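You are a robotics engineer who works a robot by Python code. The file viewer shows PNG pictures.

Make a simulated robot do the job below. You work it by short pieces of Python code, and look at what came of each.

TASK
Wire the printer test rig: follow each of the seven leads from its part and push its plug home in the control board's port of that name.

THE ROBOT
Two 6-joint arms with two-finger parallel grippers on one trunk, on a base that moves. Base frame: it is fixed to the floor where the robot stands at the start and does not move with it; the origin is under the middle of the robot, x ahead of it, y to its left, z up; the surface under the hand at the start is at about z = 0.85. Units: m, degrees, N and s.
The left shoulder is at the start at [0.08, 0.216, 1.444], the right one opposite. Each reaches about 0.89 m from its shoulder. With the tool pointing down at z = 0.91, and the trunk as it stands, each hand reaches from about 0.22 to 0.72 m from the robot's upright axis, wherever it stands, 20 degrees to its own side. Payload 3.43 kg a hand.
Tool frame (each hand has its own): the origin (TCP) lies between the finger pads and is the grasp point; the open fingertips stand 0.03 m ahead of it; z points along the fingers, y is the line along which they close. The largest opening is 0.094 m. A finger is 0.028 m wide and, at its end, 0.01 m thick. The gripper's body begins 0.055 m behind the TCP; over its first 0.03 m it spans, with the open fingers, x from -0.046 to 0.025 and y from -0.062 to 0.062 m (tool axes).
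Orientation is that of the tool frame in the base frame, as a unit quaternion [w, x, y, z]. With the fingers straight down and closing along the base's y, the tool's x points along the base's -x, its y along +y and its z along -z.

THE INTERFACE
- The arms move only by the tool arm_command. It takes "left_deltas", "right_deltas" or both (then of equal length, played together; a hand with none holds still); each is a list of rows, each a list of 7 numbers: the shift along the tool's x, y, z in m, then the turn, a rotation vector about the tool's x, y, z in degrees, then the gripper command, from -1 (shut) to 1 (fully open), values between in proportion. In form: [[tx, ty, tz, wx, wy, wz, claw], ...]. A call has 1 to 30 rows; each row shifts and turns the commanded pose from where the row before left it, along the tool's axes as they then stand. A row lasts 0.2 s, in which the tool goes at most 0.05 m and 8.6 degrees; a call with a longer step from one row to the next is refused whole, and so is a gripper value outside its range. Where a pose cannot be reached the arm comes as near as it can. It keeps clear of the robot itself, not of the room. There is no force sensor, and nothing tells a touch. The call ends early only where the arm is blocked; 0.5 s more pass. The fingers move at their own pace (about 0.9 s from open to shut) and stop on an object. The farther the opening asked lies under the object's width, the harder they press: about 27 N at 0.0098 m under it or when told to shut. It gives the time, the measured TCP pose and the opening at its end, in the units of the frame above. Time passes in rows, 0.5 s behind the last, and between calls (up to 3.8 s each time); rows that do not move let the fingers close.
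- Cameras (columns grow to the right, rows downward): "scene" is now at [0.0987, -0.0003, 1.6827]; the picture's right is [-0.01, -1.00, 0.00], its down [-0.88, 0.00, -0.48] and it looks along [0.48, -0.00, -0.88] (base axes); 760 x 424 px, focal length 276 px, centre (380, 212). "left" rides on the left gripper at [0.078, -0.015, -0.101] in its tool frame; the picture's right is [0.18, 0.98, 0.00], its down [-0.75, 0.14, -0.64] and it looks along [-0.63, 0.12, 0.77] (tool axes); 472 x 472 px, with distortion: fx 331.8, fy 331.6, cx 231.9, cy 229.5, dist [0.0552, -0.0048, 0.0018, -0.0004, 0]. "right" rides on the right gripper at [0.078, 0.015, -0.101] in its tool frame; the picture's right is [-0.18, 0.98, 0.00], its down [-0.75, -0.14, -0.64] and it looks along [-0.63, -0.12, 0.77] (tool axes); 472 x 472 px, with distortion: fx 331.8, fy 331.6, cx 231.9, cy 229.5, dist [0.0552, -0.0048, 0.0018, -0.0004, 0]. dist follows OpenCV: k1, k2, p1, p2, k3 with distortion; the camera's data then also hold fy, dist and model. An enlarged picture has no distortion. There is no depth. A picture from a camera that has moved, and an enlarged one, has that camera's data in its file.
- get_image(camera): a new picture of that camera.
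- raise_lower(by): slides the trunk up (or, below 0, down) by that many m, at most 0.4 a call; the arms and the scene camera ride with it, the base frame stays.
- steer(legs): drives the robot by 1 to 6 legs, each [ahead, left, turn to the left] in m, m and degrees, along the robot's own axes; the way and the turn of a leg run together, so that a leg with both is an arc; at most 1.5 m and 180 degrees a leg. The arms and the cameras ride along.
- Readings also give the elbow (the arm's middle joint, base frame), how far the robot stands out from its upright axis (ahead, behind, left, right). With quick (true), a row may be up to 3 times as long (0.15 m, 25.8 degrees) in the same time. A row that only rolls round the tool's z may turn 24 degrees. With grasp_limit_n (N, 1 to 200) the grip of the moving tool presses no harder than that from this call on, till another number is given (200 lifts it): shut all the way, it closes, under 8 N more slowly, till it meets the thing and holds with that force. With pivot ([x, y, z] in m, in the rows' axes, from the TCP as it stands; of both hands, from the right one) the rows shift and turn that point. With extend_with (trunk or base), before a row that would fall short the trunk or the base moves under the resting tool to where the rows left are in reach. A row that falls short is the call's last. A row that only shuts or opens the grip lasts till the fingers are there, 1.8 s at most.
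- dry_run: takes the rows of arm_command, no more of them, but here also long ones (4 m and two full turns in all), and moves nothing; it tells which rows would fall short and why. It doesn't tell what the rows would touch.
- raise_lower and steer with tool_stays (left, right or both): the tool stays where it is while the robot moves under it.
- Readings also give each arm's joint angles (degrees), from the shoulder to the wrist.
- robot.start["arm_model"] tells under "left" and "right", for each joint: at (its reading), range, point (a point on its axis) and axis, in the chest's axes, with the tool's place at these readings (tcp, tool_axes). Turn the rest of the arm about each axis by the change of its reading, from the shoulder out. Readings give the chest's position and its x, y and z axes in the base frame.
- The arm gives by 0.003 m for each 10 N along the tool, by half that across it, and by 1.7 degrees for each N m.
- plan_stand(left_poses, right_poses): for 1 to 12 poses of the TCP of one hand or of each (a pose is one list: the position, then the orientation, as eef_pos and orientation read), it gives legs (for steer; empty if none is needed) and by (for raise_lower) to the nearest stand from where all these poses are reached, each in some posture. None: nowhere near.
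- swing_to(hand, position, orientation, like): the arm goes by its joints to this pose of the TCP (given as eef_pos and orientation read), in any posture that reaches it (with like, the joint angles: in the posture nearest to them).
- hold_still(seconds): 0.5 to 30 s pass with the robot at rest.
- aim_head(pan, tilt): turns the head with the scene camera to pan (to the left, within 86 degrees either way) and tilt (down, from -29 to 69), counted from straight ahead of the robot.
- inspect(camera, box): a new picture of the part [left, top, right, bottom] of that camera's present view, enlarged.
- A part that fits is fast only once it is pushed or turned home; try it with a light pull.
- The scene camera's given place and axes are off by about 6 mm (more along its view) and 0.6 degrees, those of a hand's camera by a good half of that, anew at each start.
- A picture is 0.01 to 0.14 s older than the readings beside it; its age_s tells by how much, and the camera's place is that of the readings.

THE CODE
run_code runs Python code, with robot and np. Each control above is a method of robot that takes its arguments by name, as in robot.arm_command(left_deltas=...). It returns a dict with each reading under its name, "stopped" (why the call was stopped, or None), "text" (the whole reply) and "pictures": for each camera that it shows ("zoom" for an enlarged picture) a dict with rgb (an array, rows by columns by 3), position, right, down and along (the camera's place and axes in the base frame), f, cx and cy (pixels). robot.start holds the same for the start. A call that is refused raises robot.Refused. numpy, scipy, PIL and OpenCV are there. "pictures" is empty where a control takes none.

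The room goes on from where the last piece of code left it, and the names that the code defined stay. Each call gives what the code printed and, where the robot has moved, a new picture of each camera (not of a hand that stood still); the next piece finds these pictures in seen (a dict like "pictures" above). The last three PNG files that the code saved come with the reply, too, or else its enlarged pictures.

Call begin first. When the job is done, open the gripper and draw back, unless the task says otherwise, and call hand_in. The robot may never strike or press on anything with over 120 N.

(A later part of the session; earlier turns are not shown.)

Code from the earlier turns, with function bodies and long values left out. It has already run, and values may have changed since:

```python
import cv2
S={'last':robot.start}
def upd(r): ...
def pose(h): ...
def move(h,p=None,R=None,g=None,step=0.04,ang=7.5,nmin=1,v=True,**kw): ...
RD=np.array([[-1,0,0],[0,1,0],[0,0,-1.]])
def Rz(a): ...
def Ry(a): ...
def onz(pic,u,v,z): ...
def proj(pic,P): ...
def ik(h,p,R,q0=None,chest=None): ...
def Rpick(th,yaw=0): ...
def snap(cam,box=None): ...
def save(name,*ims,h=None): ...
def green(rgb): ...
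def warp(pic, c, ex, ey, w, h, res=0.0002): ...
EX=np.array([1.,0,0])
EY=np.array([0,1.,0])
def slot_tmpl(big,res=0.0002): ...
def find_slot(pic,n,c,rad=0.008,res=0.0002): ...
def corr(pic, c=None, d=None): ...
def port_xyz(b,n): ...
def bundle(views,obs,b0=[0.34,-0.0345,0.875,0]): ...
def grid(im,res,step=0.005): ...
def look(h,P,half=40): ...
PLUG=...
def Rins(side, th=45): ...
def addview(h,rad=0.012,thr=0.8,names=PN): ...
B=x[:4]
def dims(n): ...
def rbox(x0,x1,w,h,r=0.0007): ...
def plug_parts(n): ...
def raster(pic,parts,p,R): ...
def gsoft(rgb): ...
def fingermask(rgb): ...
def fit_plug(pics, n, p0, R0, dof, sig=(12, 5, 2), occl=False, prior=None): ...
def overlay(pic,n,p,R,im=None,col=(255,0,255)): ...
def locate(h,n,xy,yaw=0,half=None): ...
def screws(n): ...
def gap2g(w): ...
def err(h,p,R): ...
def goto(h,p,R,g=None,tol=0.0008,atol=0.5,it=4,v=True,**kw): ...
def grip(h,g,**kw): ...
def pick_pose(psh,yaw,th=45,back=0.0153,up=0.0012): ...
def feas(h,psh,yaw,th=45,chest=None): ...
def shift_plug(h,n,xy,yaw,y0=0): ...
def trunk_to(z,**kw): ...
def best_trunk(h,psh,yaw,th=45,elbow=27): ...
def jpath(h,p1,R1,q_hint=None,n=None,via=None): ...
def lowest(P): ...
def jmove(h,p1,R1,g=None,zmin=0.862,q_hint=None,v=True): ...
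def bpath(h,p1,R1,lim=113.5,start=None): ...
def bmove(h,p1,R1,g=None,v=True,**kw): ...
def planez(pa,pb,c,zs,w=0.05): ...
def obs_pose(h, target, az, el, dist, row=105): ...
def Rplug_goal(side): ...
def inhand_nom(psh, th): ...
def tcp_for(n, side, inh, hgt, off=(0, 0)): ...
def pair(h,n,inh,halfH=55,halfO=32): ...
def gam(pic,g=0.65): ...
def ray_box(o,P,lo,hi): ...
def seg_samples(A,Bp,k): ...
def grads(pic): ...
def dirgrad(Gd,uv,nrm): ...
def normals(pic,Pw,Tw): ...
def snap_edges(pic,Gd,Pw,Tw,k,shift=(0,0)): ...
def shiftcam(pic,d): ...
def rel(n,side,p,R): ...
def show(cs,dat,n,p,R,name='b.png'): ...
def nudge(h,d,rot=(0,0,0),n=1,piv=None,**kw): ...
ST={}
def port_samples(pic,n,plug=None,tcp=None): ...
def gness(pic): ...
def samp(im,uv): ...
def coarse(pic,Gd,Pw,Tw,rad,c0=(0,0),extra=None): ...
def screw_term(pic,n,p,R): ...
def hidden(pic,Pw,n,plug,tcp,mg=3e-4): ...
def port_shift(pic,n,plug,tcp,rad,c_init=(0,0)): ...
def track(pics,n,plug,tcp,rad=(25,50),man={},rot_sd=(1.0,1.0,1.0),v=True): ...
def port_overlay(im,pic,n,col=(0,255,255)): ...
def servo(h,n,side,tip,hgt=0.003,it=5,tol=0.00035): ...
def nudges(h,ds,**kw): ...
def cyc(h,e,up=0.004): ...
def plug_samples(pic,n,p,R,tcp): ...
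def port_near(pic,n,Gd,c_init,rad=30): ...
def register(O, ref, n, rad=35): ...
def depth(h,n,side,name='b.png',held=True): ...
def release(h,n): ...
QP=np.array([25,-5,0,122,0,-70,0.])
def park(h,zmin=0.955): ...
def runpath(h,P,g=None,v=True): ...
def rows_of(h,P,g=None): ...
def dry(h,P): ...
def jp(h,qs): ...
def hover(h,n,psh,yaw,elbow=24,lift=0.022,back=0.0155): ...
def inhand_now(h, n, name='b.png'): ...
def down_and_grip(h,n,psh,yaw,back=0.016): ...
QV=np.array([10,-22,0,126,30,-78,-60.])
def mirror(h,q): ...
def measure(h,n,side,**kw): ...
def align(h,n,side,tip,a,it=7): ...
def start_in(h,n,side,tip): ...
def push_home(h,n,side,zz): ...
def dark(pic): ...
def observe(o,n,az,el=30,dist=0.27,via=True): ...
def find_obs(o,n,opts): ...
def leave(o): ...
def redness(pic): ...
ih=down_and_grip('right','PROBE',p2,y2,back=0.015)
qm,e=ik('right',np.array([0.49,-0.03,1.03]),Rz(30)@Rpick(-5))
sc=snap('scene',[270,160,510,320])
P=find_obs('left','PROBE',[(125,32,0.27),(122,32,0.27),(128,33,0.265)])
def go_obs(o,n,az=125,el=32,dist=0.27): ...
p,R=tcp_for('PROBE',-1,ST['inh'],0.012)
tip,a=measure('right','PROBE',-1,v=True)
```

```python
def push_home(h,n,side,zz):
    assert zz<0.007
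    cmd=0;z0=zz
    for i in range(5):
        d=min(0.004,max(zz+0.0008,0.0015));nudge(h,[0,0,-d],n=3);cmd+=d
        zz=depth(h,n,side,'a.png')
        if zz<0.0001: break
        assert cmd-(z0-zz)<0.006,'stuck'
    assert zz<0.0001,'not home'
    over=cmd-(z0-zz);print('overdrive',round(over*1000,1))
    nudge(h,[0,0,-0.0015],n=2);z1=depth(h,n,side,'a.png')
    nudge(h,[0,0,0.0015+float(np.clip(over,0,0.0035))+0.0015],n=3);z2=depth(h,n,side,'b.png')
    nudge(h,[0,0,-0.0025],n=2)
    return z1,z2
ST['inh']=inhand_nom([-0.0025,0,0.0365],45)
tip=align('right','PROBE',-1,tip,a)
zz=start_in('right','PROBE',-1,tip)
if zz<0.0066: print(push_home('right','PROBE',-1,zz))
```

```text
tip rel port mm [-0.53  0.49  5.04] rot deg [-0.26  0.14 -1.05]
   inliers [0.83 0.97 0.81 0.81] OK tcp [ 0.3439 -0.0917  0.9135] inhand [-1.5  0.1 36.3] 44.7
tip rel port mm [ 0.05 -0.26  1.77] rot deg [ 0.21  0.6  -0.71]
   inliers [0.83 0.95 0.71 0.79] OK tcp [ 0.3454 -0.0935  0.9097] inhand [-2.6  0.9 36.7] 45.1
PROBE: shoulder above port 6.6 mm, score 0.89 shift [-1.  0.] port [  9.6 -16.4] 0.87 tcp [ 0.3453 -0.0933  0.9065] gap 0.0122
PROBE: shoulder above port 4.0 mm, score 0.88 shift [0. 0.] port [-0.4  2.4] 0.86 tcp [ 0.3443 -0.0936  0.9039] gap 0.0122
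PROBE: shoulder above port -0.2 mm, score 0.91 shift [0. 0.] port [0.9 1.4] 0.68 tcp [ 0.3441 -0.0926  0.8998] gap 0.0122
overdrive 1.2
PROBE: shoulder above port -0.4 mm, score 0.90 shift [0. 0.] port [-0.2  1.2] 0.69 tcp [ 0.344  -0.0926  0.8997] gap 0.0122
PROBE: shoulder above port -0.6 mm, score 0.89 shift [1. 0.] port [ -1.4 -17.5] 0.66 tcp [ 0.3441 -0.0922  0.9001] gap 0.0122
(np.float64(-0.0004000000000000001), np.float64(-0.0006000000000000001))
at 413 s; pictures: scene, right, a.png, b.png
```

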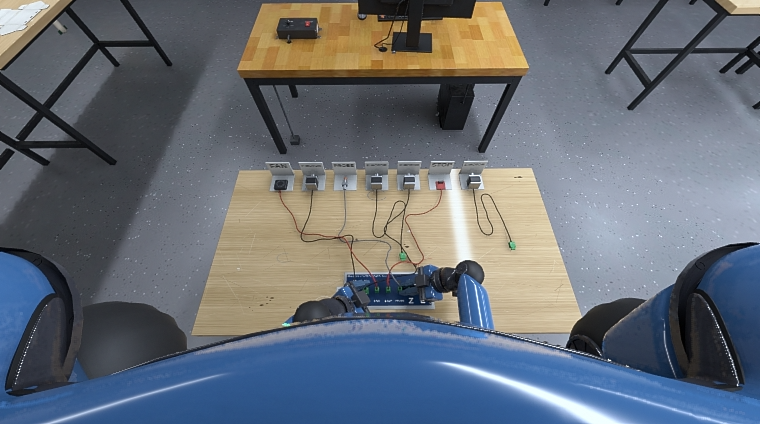

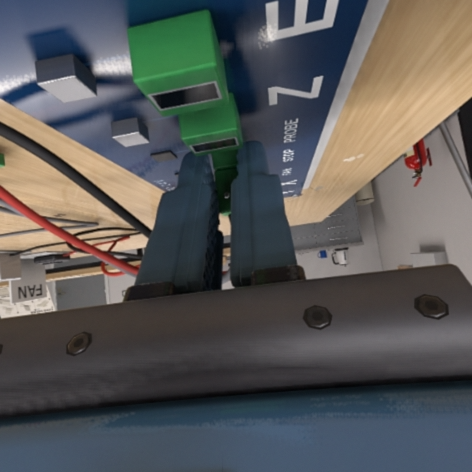

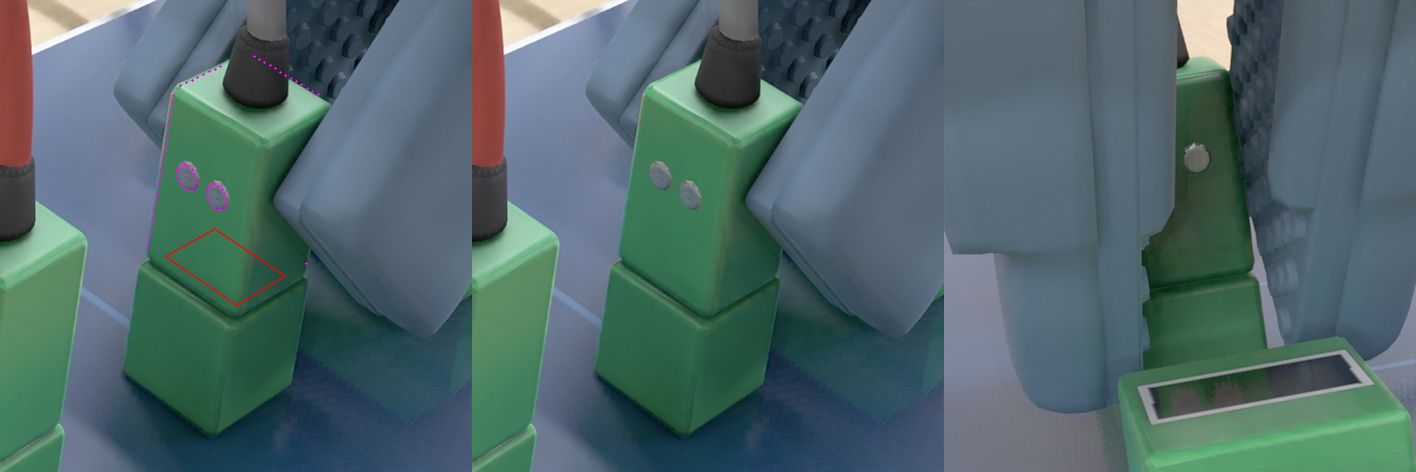

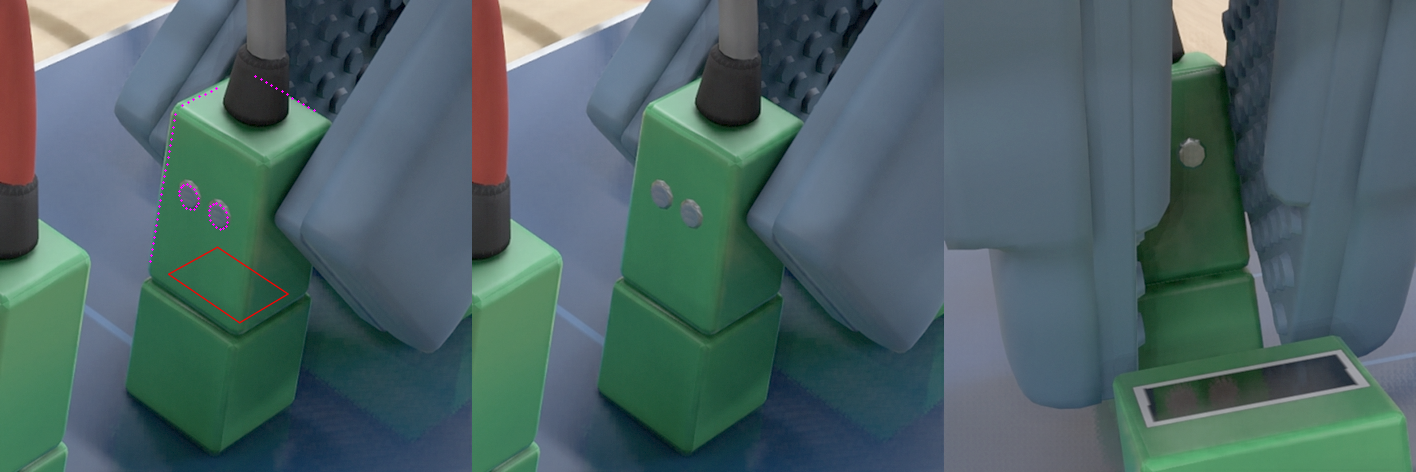

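```python
release('right','PROBE')
zz=depth('right','PROBE',-1,'a.png',held=False)
def leave2(o):
    runpath(o,jp(o,ST['back']+[QP+[10,0,0,0,0,0,0]]),1.0)
leave2('left')
r=move('right',pose('right')[0]+[0.02,-0.02,0.045],step=0.015)
r=bmove('right',[0.42,-0.28,1.01],Rz(50)@Ry(-20)@RD)
r=bmove('right',[0.485,-0.465,0.95],Rz(15)@RD,gap2g(0.042));upd(robot.hold_still(seconds=0.5))
pZ,RZ,yZ,z=locate('right','Z',PLUG['Z'],15)
print(feas('right',pZ,yZ))
sc=snap('scene',[290,160,530,320]);save('b.png',sc,overlay(z,'Z',pZ,RZ))
```

```text
gap 0.0258 None
PROBE: shoulder above port -0.4 mm, score 0.89 shift [ 1. -1.] port [ -1.6 -16.3] 0.64 tcp [ 0.343  -0.148   0.9485] gap 0.0258
left [0.5048 0.4737 1.1172] [ 0.381 -0.277  0.874  0.119] gap 0.0934 j [35.2, -5.3, 0.0, 122.8, 0.2, -70.5, -0.1]
t 420.5 stopped None
right [ 0.3667 -0.1674  0.996 ] [ 0.271 -0.651  0.654  0.272] gap 0.0258 j [22.1, -17.0, 0.0, 111.9, 43.9, -109.1, -102.2]
t 421.7 stopped None
bulge 0 low 0.965 [  25.5  -13.4    0.   120.2   19.7 -100.9  -70.7]
right [ 0.4161 -0.2795  1.01  ] [ 0.157 -0.418  0.892  0.073] gap 0.0258 j [25.8, -13.9, 0.0, 120.8, 19.6, -101.1, -71.2]
t 424.1 stopped None
bulge 0 low 0.92 [ 35.   11.6   0.   84.2  -0.  -95.8 -50.1]
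right [ 0.4888 -0.4649  0.9501] [-0.001 -0.129  0.992  0.001] gap 0.0421 j [34.9, 11.9, 0.0, 83.9, -0.1, -96.0, -49.7]
t 426.5 stopped None
Z shoulder [ 0.4921 -0.4654  0.856 ] yaw 2.4 cost 540.9
[(1.38, 25, -112)]
at 427 s; pictures: scene, right, left, a.png, b.png
```

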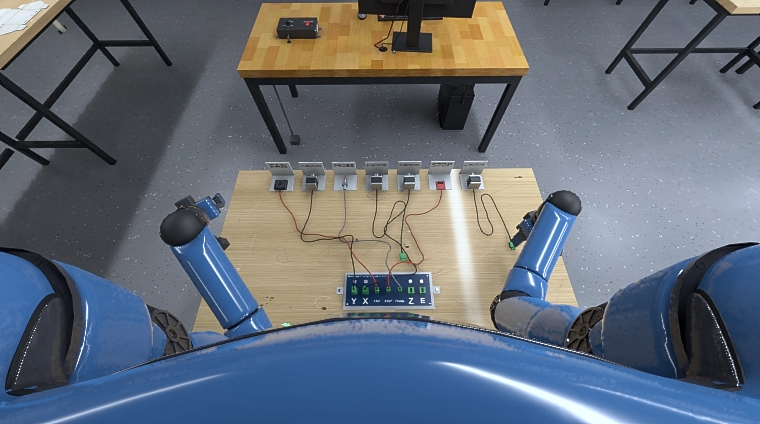

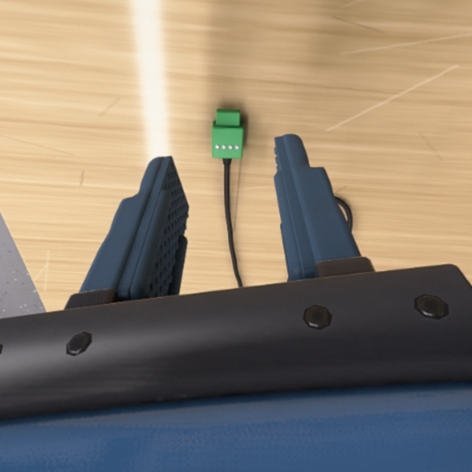

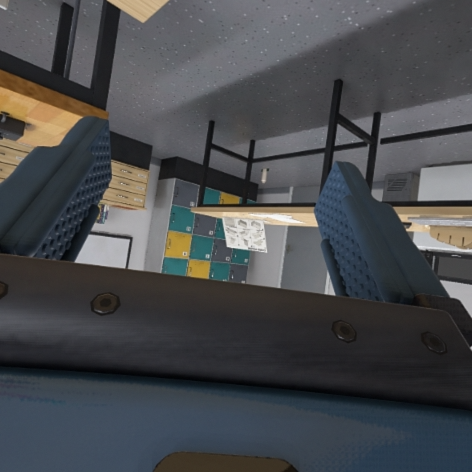

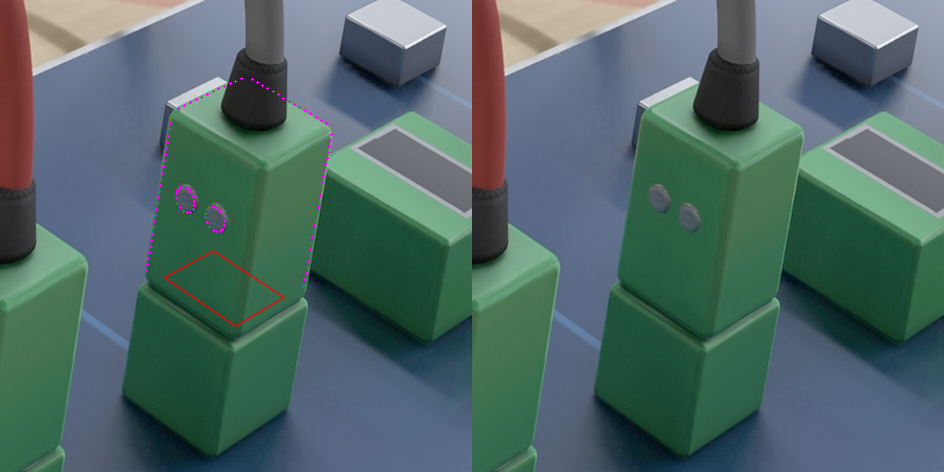

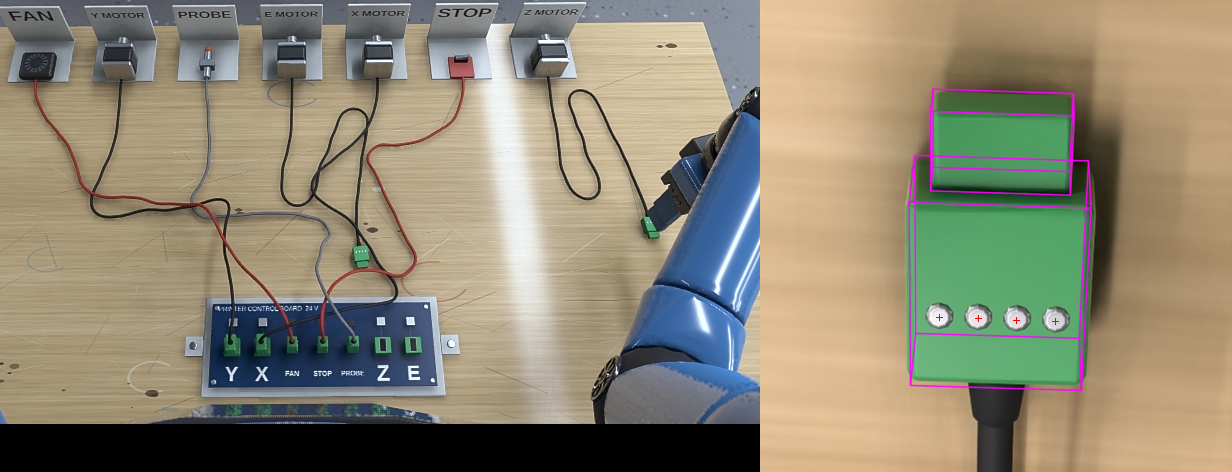

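```python
cz,q=best_trunk('right',pZ,yZ,elbow=22);ST['cz']=cz;print(cz,q)
lift=S['last']['chest position'][2]-cz
p,R=pick_pose(pZ,yZ,back=0.016)
r=bmove('right',[0.52,-0.465,1.0],RD)
r=bmove('right',p+[0,0,lift],R,lim=114)
trunk_to(cz+0.024)
upd(robot.hold_still(seconds=0.5))
p2,R2,y2,z=locate('right','Z',(pZ+Rz(yZ)@[0.007,0,0])[:2],yZ);save('a.png',overlay(gam(z),'Z',p2,R2))
assert np.linalg.norm(p2-pZ)<0.004
ih=down_and_grip('right','Z',p2,y2,back=0.0165)
```

```text
1.3840000000000001 [  24.3   48.     0.    22.3  -19.9 -110.9  -26.9]
bulge 0 low 0.92 [  32.5   16.7    0.    86.1   -0.  -102.8  -32.5]
right [ 0.5197 -0.4637  1.0001] [ 0.001 -0.001  1.    -0.002] gap 0.0421 j [32.6, 16.4, 0.0, 86.5, -0.1, -102.7, -32.7]
t 428.6 stopped None
bulge 0.02 low 0.969 [  24.3   48.8    0.    20.7  -19.8 -110.1  -26.6]
right [ 0.5171 -0.4648  1.0051] [-0.383 -0.022  0.924 -0.007] gap 0.0421 j [24.5, 46.6, 0.0, 25.1, -20.1, -112.1, -28.0]
t 430.9 stopped None
chest [0.0545, -0.0029, 1.4104] None
Z shoulder [ 0.4906 -0.4656  0.856 ] yaw 1.9 cost 740.4
right at [ 0.5159 -0.464   0.9075] err [ 2.5 -0.6 -0.8] [0.19 0.19 0.  ] gap 0.0421 
chest [0.0554, -0.0028, 1.3882] None
right at [ 0.5183 -0.4643  0.8824] err [ 0.1 -0.3 -0.1] [-0.26 -0.08 -0.18] gap 0.0421 
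gap 0.0177 None
in hand [-0.5  0.2 37.1] score 0.74 tcp [ 0.5181 -0.4638  0.8826]
at 438 s; pictures: scene, right, left, a.png, b.png
```

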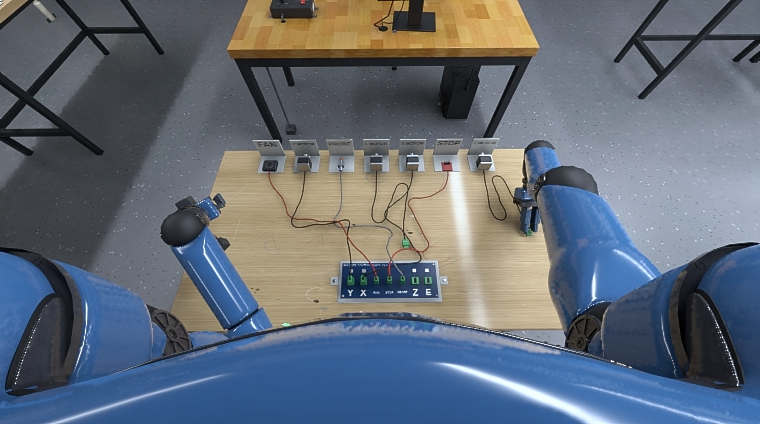

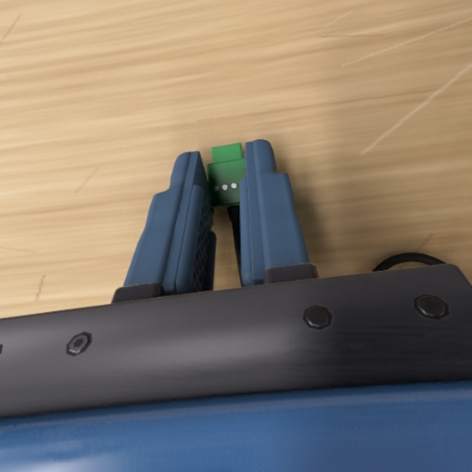

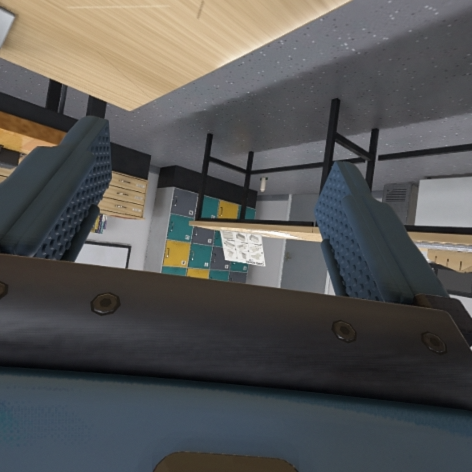

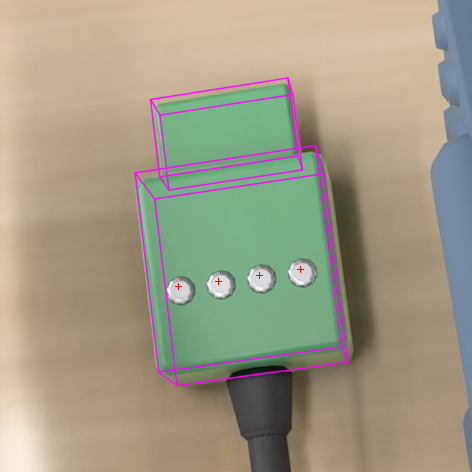

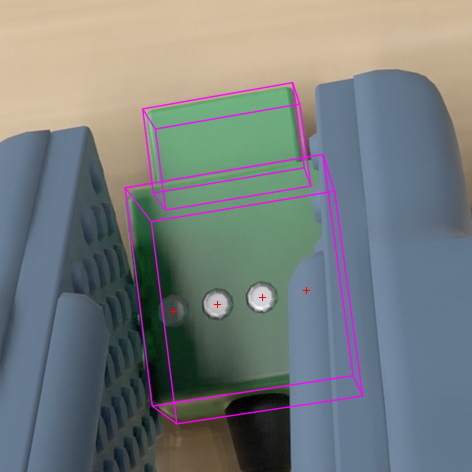

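```python
ST['inh']=inhand_nom(ih,45);ST['inh'][0][1]=0.0
trunk_to(1.507)
qm,e=ik('right',np.array([0.46,-0.33,0.98]),Rz(30)@Rpick(-5));print(qm,e)
P=jp('right',[qm]);print(lowest(P).round(3));assert lowest(P).min()>0.89
runpath('right',P)
p,R=tcp_for('Z',-1,ST['inh'],0.06)
r=bmove('right',p+[0.003,-0.012,0],R)
p,R=tcp_for('Z',-1,ST['inh'],0.035);r=move('right',p+[0,-0.003,0],R,step=0.012)
sc=snap('scene',[290,160,530,320]);save('a.png',sc)
runpath('left',jp('left',[[20,-15,0,124,15,-76,-35]]))
go_obs('left','Z',az=124,el=32,dist=0.275)
p,R=tcp_for('Z',-1,ST['inh'],0.012);r=goto('right',p,R,step=0.008,it=0)
tip,a=measure('right','Z',-1,v=True)
```

```text
chest [0.0541, -0.0024, 1.5054] None
[  21.2   -3.2    0.   107.5    4.  -101.1  -50.4] 0.0
[0.968 0.953 0.94  0.928 0.918 0.91  0.903 0.899 0.897 0.896 0.898 0.902
 0.907 0.915 0.925 0.936 0.949]
right [ 0.4604 -0.3306  0.98  ] [ 0.042 -0.259  0.965  0.013] gap 0.0177 j [21.5, -3.4, 0.0, 107.7, 4.0, -101.2, -50.6]
t 443.6 stopped None
bulge 0 low 0.938 [  17.4  -20.6    0.   110.3   43.6 -102.1 -102.8]
right [ 0.3446 -0.1382  0.969 ] [-0.272  0.654 -0.653 -0.269] gap 0.0177 j [17.2, -21.4, 0.0, 110.6, 43.6, -101.4, -103.1]
t 447.2 stopped None
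right [ 0.346  -0.1323  0.942 ] [-0.271  0.655 -0.652 -0.271] gap 0.0177 j [15.3, -20.6, 0.0, 105.4, 43.3, -97.2, -104.9]
t 448.3 stopped None
left [0.491  0.2881 1.0511] [0.311 0.127 0.942 0.017] gap 0.0934 j [19.7, -15.6, 0.0, 124.8, 14.6, -75.9, -34.4]
t 450.1 stopped None
[-51.3 -35.3   0.  126.7   7.7 -53.2  -9.4] every row is in reach
[[0.49, 0.29, 1.05], [0.49, 0.25, 1.05], [0.48, 0.22, 1.04], [0.48, 0.18, 1.04], [0.46, 0.15, 1.04], [0.45, 0.12, 1.04], [0.43, 0.09, 1.04], [0.41, 0.07, 1.03], [0.39, 0.04, 1.02], [0.36, 0.03, 1.02], [0.34, 0.01, 1.01], [0.31, 0.0, 1.01], [0.28, -0.01, 1.0]] [1.015 1.012 1.01  1.008 1.006 1.005 1.004 0.997 0.991 0.985 0.979 0.972
 0.967]
left [ 0.2866 -0.0075  0.999 ] [ 0.282  0.461  0.823 -0.177] gap 0.0934 j [-50.1, -35.2, 0.0, 126.6, 8.8, -53.4, -11.1]
t 453.2 stopped None
right at [ 0.3434 -0.1265  0.923 ] err [ 1.1 -1.5 -1.2] [ 0.36 -0.1  -0.25] gap 0.0177 
cam 0 port shift [0.6 9.4] 0.93 plug shift [-15.  12.] 0.77
cam 1 port shift [ 8.5 -3.1] 0.97 plug shift [18.  5.] 0.84
tip rel port mm [ 0.09  0.84 13.16] rot deg [-0.03  0.75 -0.06]
   inliers [0.93 0.97 0.7  0.68] OK tcp [ 0.3432 -0.1267  0.9231] inhand [-0.3 -1.5 36.9] 45.4
at 455 s; pictures: scene, right, left, a.png, b.png
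```

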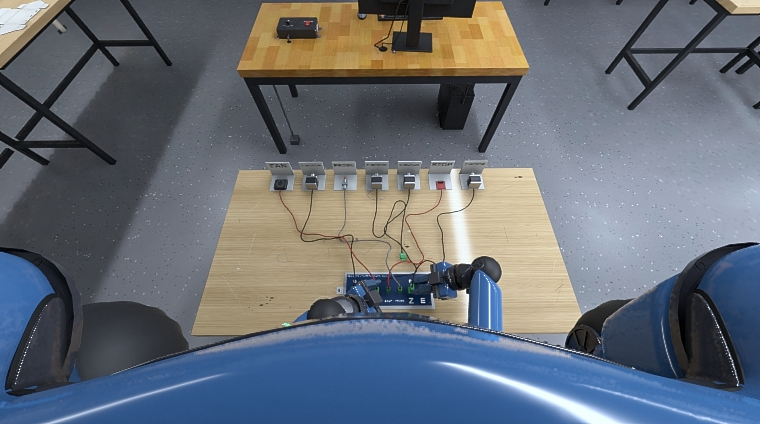

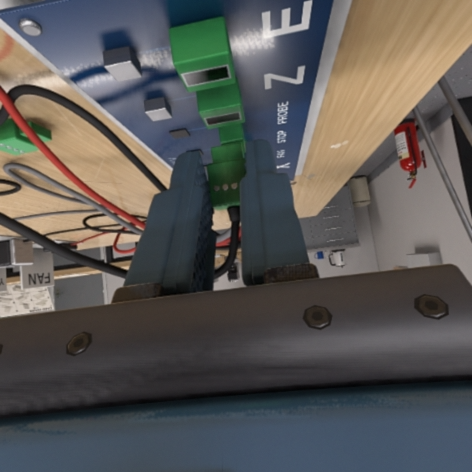

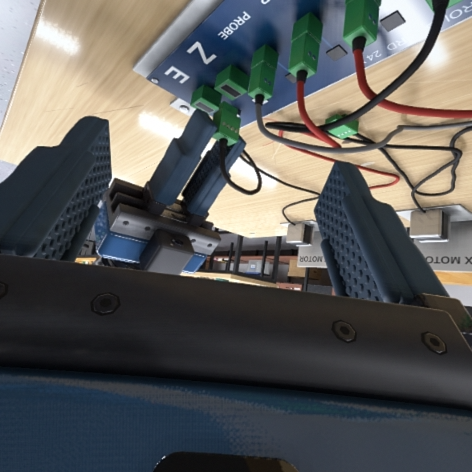

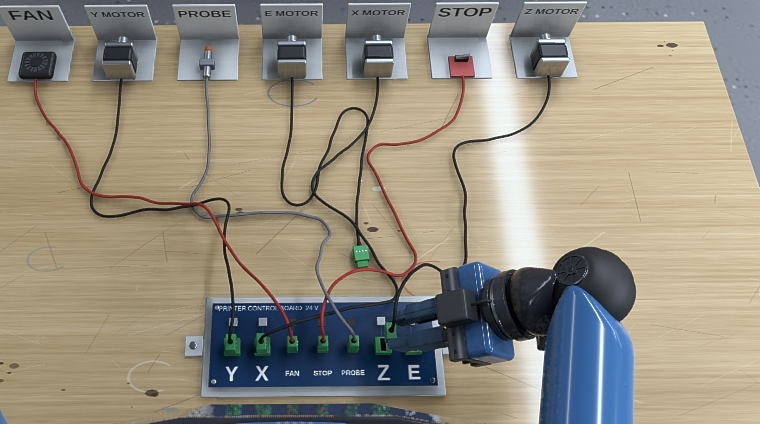

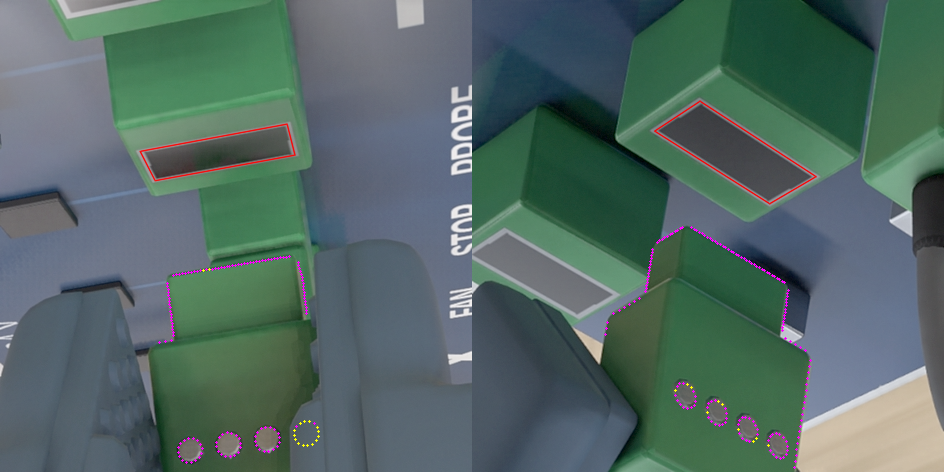

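```python
ST['inh']=inhand_nom([-0.0005,0,0.037],45)
tip=align('right','Z',-1,tip,a)
zz=start_in('right','Z',-1,tip)
if zz<0.0067: print(push_home('right','Z',-1,zz))
```

```text
tip rel port mm [ 0.14 -0.18  6.92] rot deg [-0.38  0.67  0.03]
   inliers [0.91 0.98 0.71 0.67] OK tcp [ 0.3452 -0.129   0.916 ] inhand [-1.9  0.5 37.2] 45.1
tip rel port mm [-0.02 -0.93  2.49] rot deg [-1.8  -0.09 -0.87]
   inliers [0.87 0.86 0.64 0.72] OK tcp [ 0.3448 -0.1286  0.9144] inhand [ 0.8  0.3 38.6] 43.7
tip rel port mm [0.85 0.47 2.36] rot deg [-1.24  0.58 -0.44]
   inliers [0.87 0.91 0.76 0.64] OK tcp [ 0.3439 -0.1274  0.9133] inhand [ 0.  -1.5 38. ] 44.2
tip rel port mm [-0.24  1.38  2.59] rot deg [-0.71  0.82 -0.27]
   inliers [0.87 0.94 0.59 0.68] OK tcp [ 0.3458 -0.1251  0.9129] inhand [ 0.6  1.4 36.5] 44.8
tip rel port mm [-0.04 -1.13  1.87] rot deg [-0.48  0.45 -0.25]
   inliers [0.9  0.87 0.72 0.67] OK tcp [ 0.3443 -0.1294  0.9129] inhand [-0.1 -0.2 38.2] 45.0
tip rel port mm [ 0.13 -0.38  3.36] rot deg [-0.18  0.95 -1.06]
   inliers [0.84 0.91 0.66 0.7 ] OK tcp [ 0.3435 -0.129   0.9144] inhand [-0.3 -1.3 38.5] 45.3
Z: shoulder above port 5.6 mm, score 0.89 shift [1. 0.] port [ 8.4 -3.1] 0.87 tcp [ 0.3448 -0.1282  0.9084] gap 0.0177
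Z: shoulder above port 2.4 mm, score 0.88 shift [1. 0.] port [ 8.6 -4.3] 0.82 tcp [ 0.3439 -0.1284  0.9041] gap 0.0177
Z: shoulder above port 0.2 mm, score 0.89 shift [0. 0.] port [ 8.6 -4.3] 0.64 tcp [ 0.344  -0.1279  0.9025] gap 0.0177
Z: shoulder above port -0.4 mm, score 0.89 shift [0. 0.] port [ 8.6 -4.3] 0.57 tcp [ 0.3447 -0.1281  0.9016] gap 0.0177
overdrive 2.7
Z: shoulder above port -0.2 mm, score 0.90 shift [0. 0.] port [19.1 -8.1] 0.54 tcp [ 0.3447 -0.1281  0.9016] gap 0.0177
Z: shoulder above port -0.2 mm, score 0.89 shift [1. 0.] port [ 2.3 -6.8] 0.55 tcp [ 0.3448 -0.1277  0.902 ] gap 0.0177
(np.float64(-0.0002000000000000001), np.float64(-0.0002000000000000001))
at 472 s; pictures: scene, right, a.png, b.png
```

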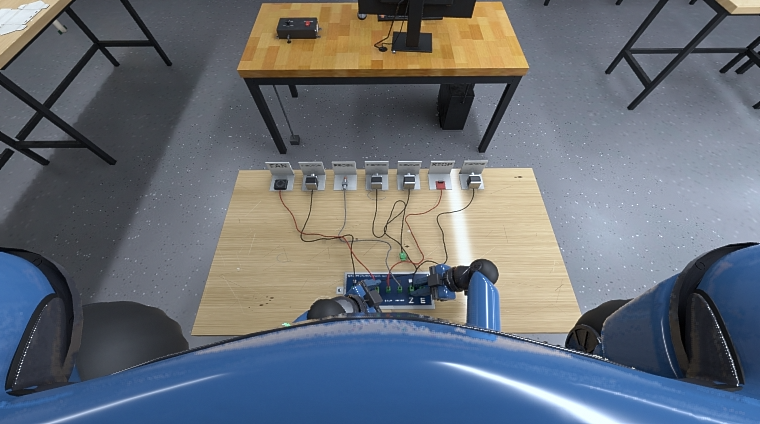

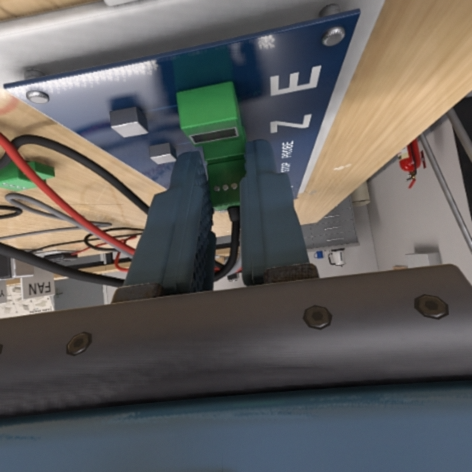

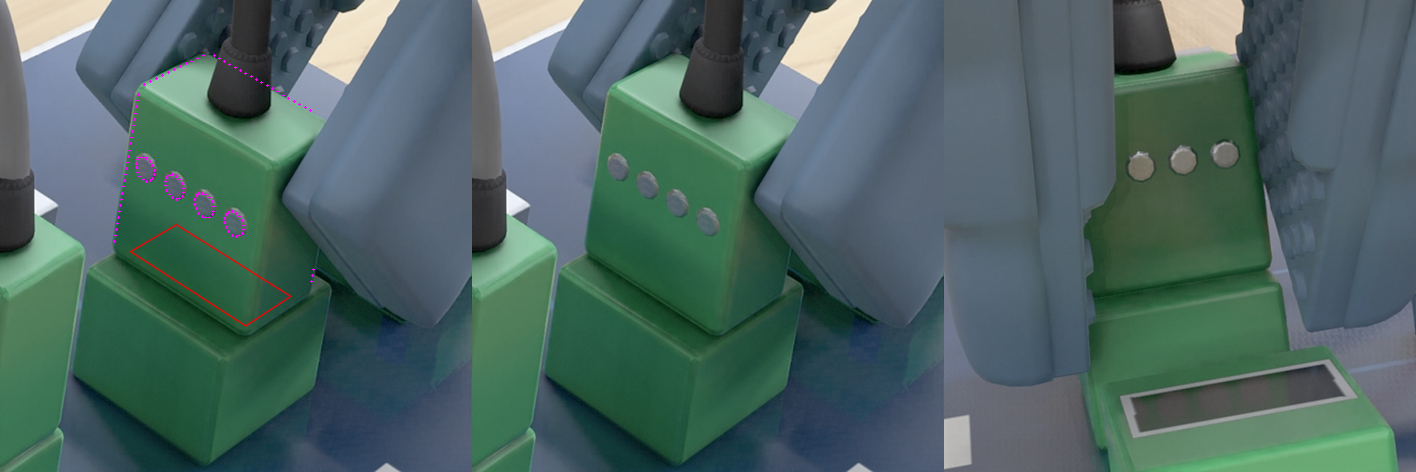

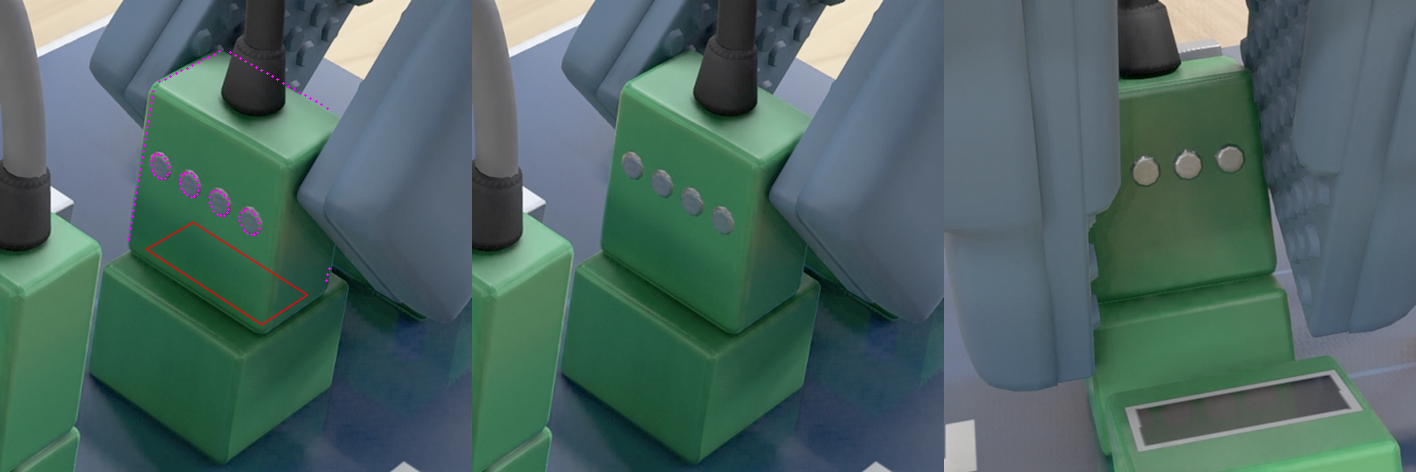

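```python
release('right','Z')
zz=depth('right','Z',-1,'b.png',held=False)
leave2('left')
r=move('right',pose('right')[0]+[0.015,0.0,0.04],step=0.015)
r=bmove('right',[0.41,-0.2,1.03],Rz(50)@Ry(-20)@RD,gap2g(0.094))
r=bmove('right',[0.45,-0.15,1.015],RD);upd(robot.hold_still(seconds=0.5));c1=corr(snap('right'))
r=bmove('right',[0.46,-0.085,1.015],RD);upd(robot.hold_still(seconds=0.5));c2=corr(snap('right'))
sc=snap('scene',[355,200,465,300]);save('a.png',c1,c2,sc)
```

```text
gap 0.0318 None
Z: shoulder above port -0.2 mm, score 0.89 shift [0. 0.] port [-14.2 -20. ] 0.69 tcp [ 0.3462 -0.1815  0.9535] gap 0.0318
left [0.5013 0.4737 1.1076] [ 0.382 -0.275  0.874  0.118] gap 0.0934 j [35.8, -6.2, 0.0, 122.3, 0.9, -69.0, -0.9]
t 480.7 stopped None
right [ 0.3609 -0.1813  0.993 ] [-0.265  0.657 -0.652 -0.27 ] gap 0.0318 j [24.9, -16.7, 0.0, 111.8, 42.8, -111.4, -104.9]
t 481.7 stopped None
bulge 0 low 0.962 [  8.8 -18.2   0.  128.1  17.2 -98.8 -54.5]
right [ 0.4088 -0.1999  1.0308] [ 0.16  -0.411  0.894  0.078] gap 0.0941 j [9.1, -18.5, 0.0, 128.3, 17.7, -98.7, -54.1]
t 484.1 stopped None
bulge 0 low 0.985 [ -12.2   -3.9    0.   114.8    0.  -110.9   12.2]
right [ 0.4506 -0.1505  1.0144] [-0.002  0.001  1.    -0.005] gap 0.0941 j [-12.6, -3.7, 0.0, 114.4, -0.6, -110.8, 12.4]
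t 486.6 stopped None
bulge 0 low 0.984 [ -22.2    0.6    0.   109.9    0.  -110.5   22.2]
right [ 0.4588 -0.0836  1.0155] [0.003 0.    1.    0.002] gap 0.0941 j [-22.7, 0.2, 0.0, 110.3, 0.1, -110.1, 22.6]
t 488.7 stopped None
at 489 s; pictures: scene, right, left, b.png, a.png
```

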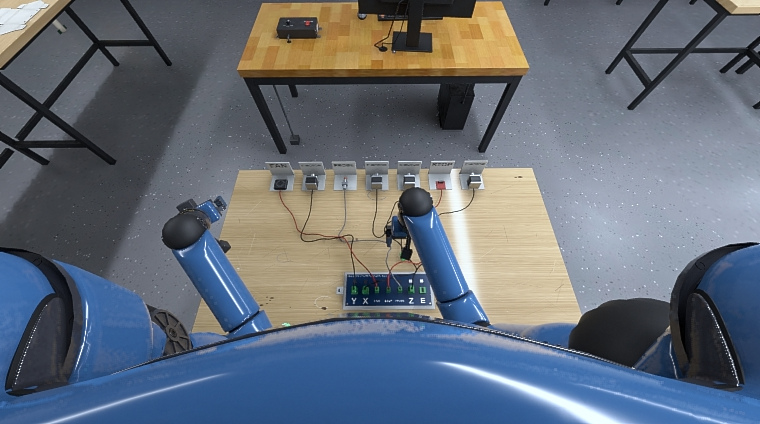

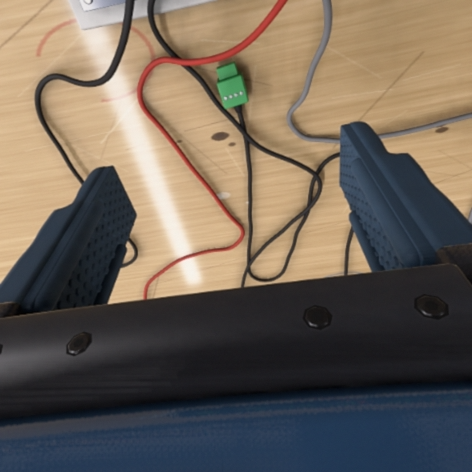

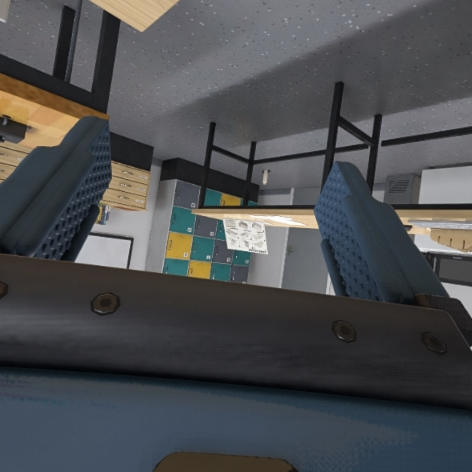

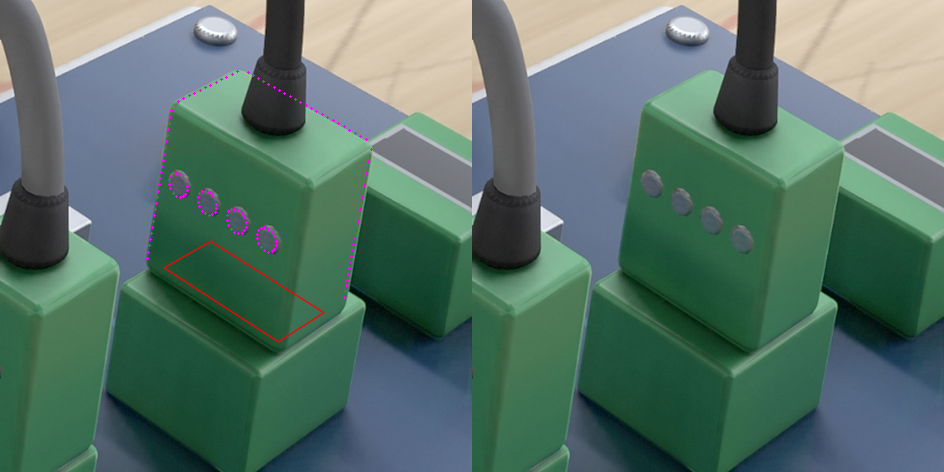

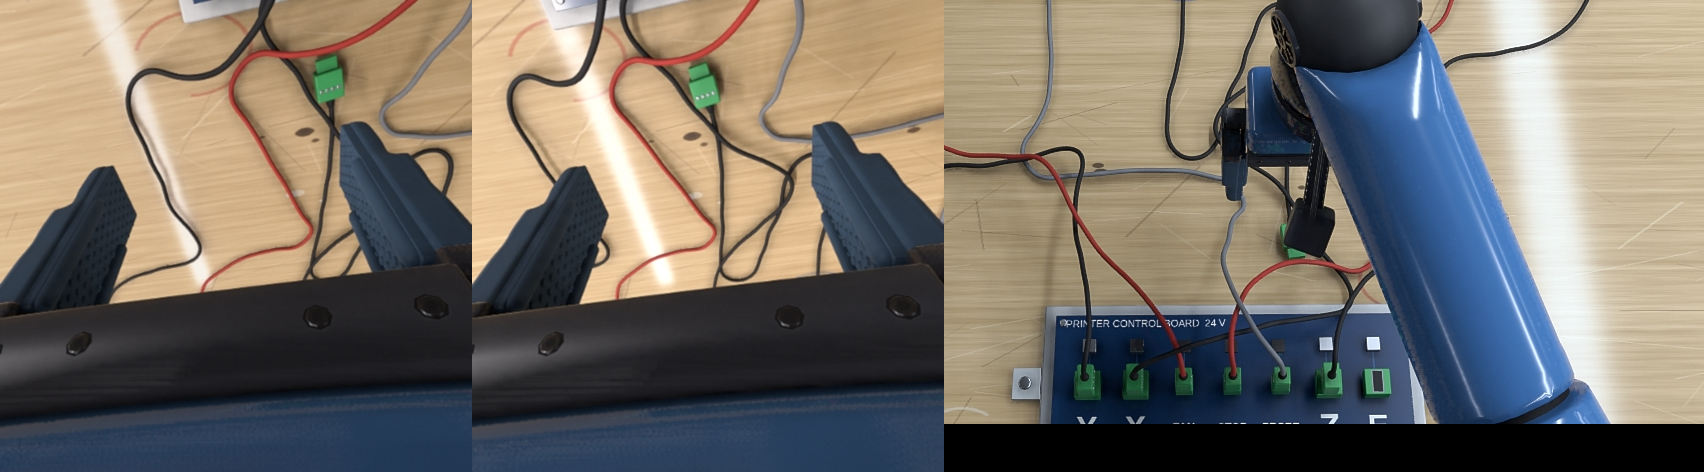

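```python
pE,RE,yE,z=locate('right','E',(0.46,-0.09),5)
zA=corr(look('right',[0.46,-0.1,0.86],75))
r=bmove('right',[0.505,-0.13,1.01],RD);upd(robot.hold_still(seconds=0.5));zB=corr(look('right',[0.46,-0.1,0.86],75));c3=corr(snap('right'))
save('a.png',zA,zB,overlay(z,'E',pE,RE))
```

```text
E shoulder [ 0.455  -0.0837  0.856 ] yaw 6.5 cost 396.2
bulge 0 low 0.98 [ -13.4    4.9    0.   103.9    0.  -108.8   13.3]
right [ 0.5054 -0.131   1.0079] [-0.002 -0.001  1.     0.   ] gap 0.0941 j [-13.5, 4.9, 0.0, 103.6, 0.0, -108.8, 13.4]
t 490.7 stopped None
at 491 s; pictures: scene, right, a.png
```

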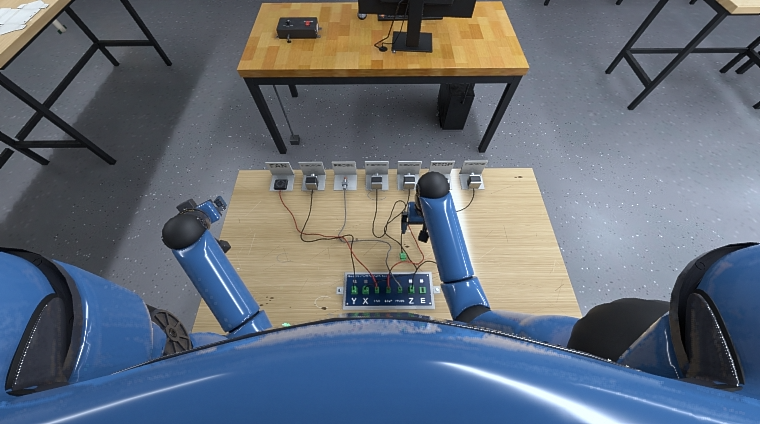

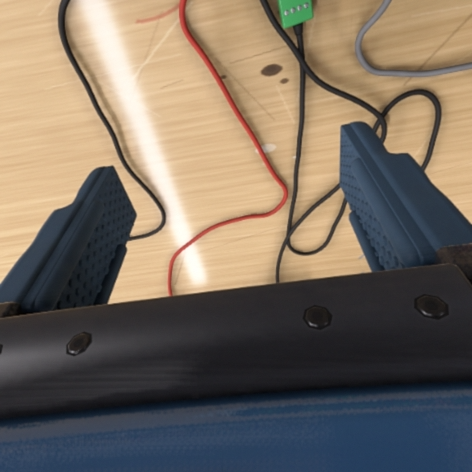

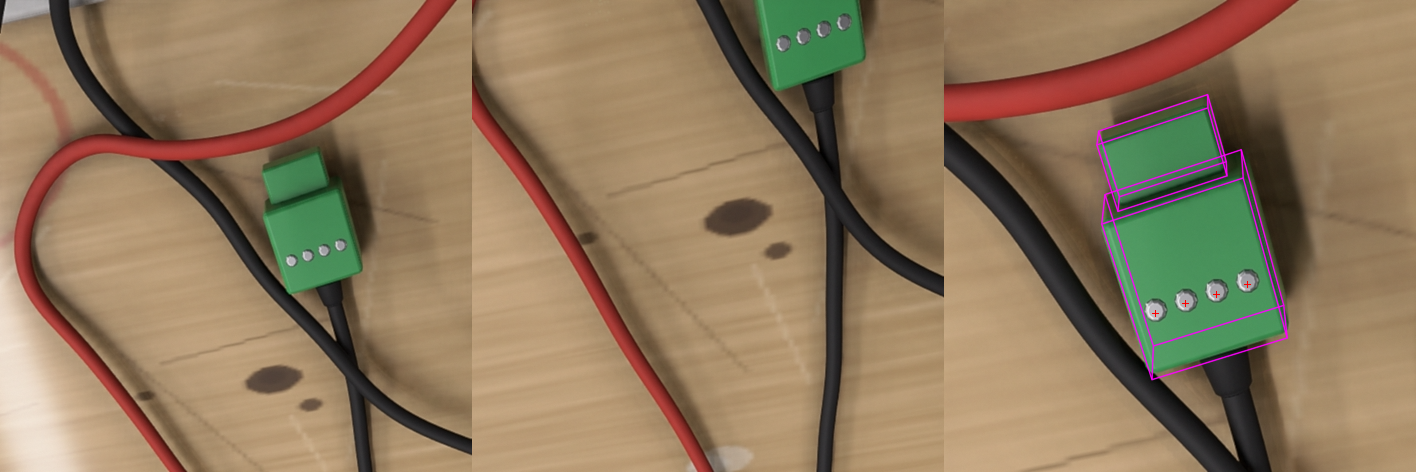

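```python
d2,d3=dark(c2),dark(c3)
for (u,v) in [(205,85),(222,108),(235,123),(252,142),(265,150),(280,156),(295,163),(308,170)]:
    w=d2[v-4:v+5,u];v=v-4+int(np.argmin(w))
    zs=np.arange(0.849,0.875,0.0005);P=np.array([onz(c2,u,v,z) for z in zs]);uv=proj(c3,P);s=samp(d3,uv[None])[0]
    print((u,v),P[s.argmin()].round(4),s.min().round())
def topview(pic,z=0.854,c=(0.53,-0.08),w=500,h=560): return grid(warp(pic,[c[0],c[1],z],-EY,-EX,w,h,0.0004),0.0004,0.02)
save('a.png',topview(c2),topview(c3))
```

```text
(205, 84) [ 0.4572 -0.1019  0.8545] 0.0
(222, 108) [ 0.4722 -0.0919  0.867 ] 117.0
(235, 122) [ 0.4838 -0.0843  0.8685] 127.0
(252, 141) [ 0.5013 -0.0739  0.8685] 123.0
(265, 150) [ 0.5106 -0.0647  0.869 ] 130.0
(280, 156) [ 0.5181 -0.0534  0.869 ] 135.0
(295, 162) [ 0.5256 -0.0419  0.8695] 132.0
(308, 169) [ 0.5342 -0.0317  0.8695] 135.0
at 491 s; pictures: a.png
```

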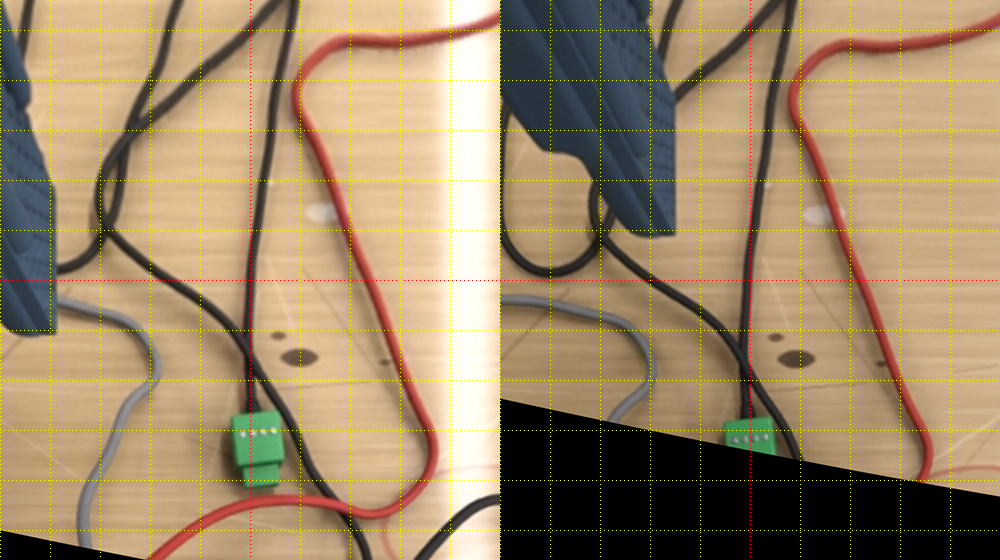

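```python
Rg=Rz(52)@RD
r=bmove('right',[0.53,-0.047,0.96],Rg,gap2g(0.012))
r=goto('right',[0.53,-0.047,0.905],Rg,step=0.012,it=1,v=False)
upd(robot.hold_still(seconds=0.5));k=corr(snap('right',[130,60,330,260]))
t,R=pose('right');im=np.ascontiguousarray(k['rgb']).copy()
for s in(1,-1):
    P=np.array([t+R@[x_,s*y_,0] for x_,y_ in[(-.014,.006),(.014,.006),(.014,.016),(-.014,.016)]]);P[:,2]=0.857
    cv2.polylines(im,[np.round(proj(k,P)).astype(np.int32)],True,(255,0,255),1)
save('a.png',im)
```

```text
bulge 0 low 0.93 [-23.4  11.9   0.   85.9   0.  -97.8 -28.6]
right [ 0.5297 -0.0481  0.9617] [-0.002 -0.438  0.899  0.   ] gap 0.0119 j [-23.4, 11.9, 0.0, 86.4, 0.1, -98.5, -28.7]
t 494.0 stopped None
right at [ 0.5286 -0.0455  0.9032] err [ 1.4 -1.5  1.8] [0.05 0.15 0.05] gap 0.0119
at 496 s; pictures: scene, right, a.png
```

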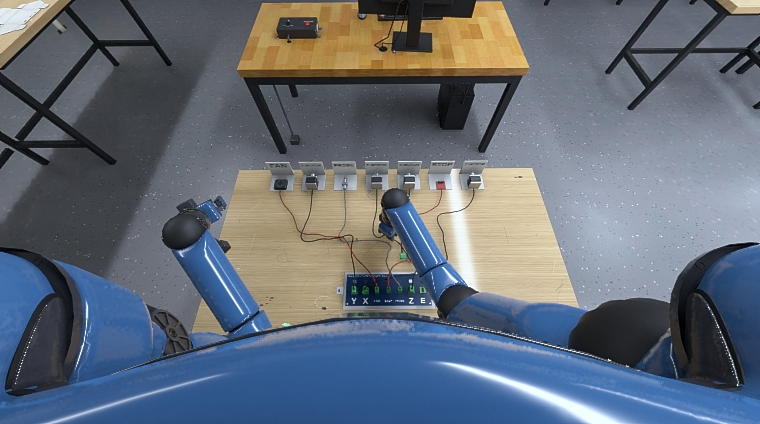

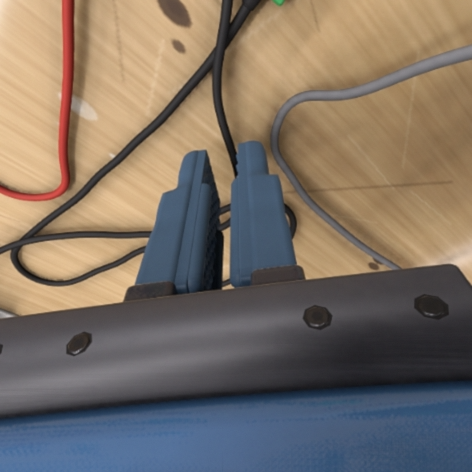

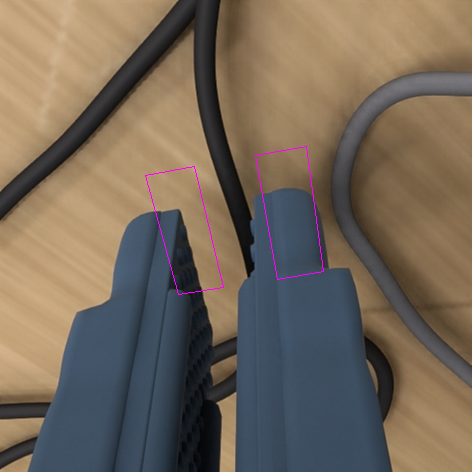

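```python
t=pose('right')[0]
r=goto('right',[t[0],t[1],0.883],Rg,step=0.007,it=1,v=False)
r=grip('right',gap2g(0.001))
r=move('right',[t[0],t[1]-0.005,0.915],step=0.008)
k1=snap('right')
r=move('right',[0.538,-0.105,0.918],Rz(15)@RD,step=0.01,ang=5)
k2=snap('right')
r=move('right',[0.535,-0.165,0.90],Rz(-15)@RD,step=0.01,ang=5)
sc=snap('scene',[345,170,485,310]);save('a.png',k1,k2,sc)
```

```text
right at [ 0.5273 -0.045   0.885 ] err [ 1.4 -0.3 -2. ] [ 0.21  0.1  -0.05] gap 0.0119 
gap 0.0031 None
right [ 0.5312 -0.0528  0.9137] [ 0.    -0.439  0.899 -0.002] gap 0.0031 j [-22.8, 12.1, 0.0, 77.4, -0.1, -89.5, -29.3]
t 499.6 stopped None
right [ 0.5371 -0.105   0.9198] [ 0.001 -0.129  0.992  0.002] gap 0.0031 j [-15.7, 10.1, 0.0, 81.0, 0.2, -91.1, 0.8]
t 501.6 stopped None
right [ 0.5342 -0.1642  0.897 ] [-0.001  0.128  0.992  0.001] gap 0.0031 j [-7.7, 8.0, 0.0, 79.8, 0.1, -87.8, 22.4]
t 503.4 stopped None
at 503 s; pictures: scene, right, a.png
```

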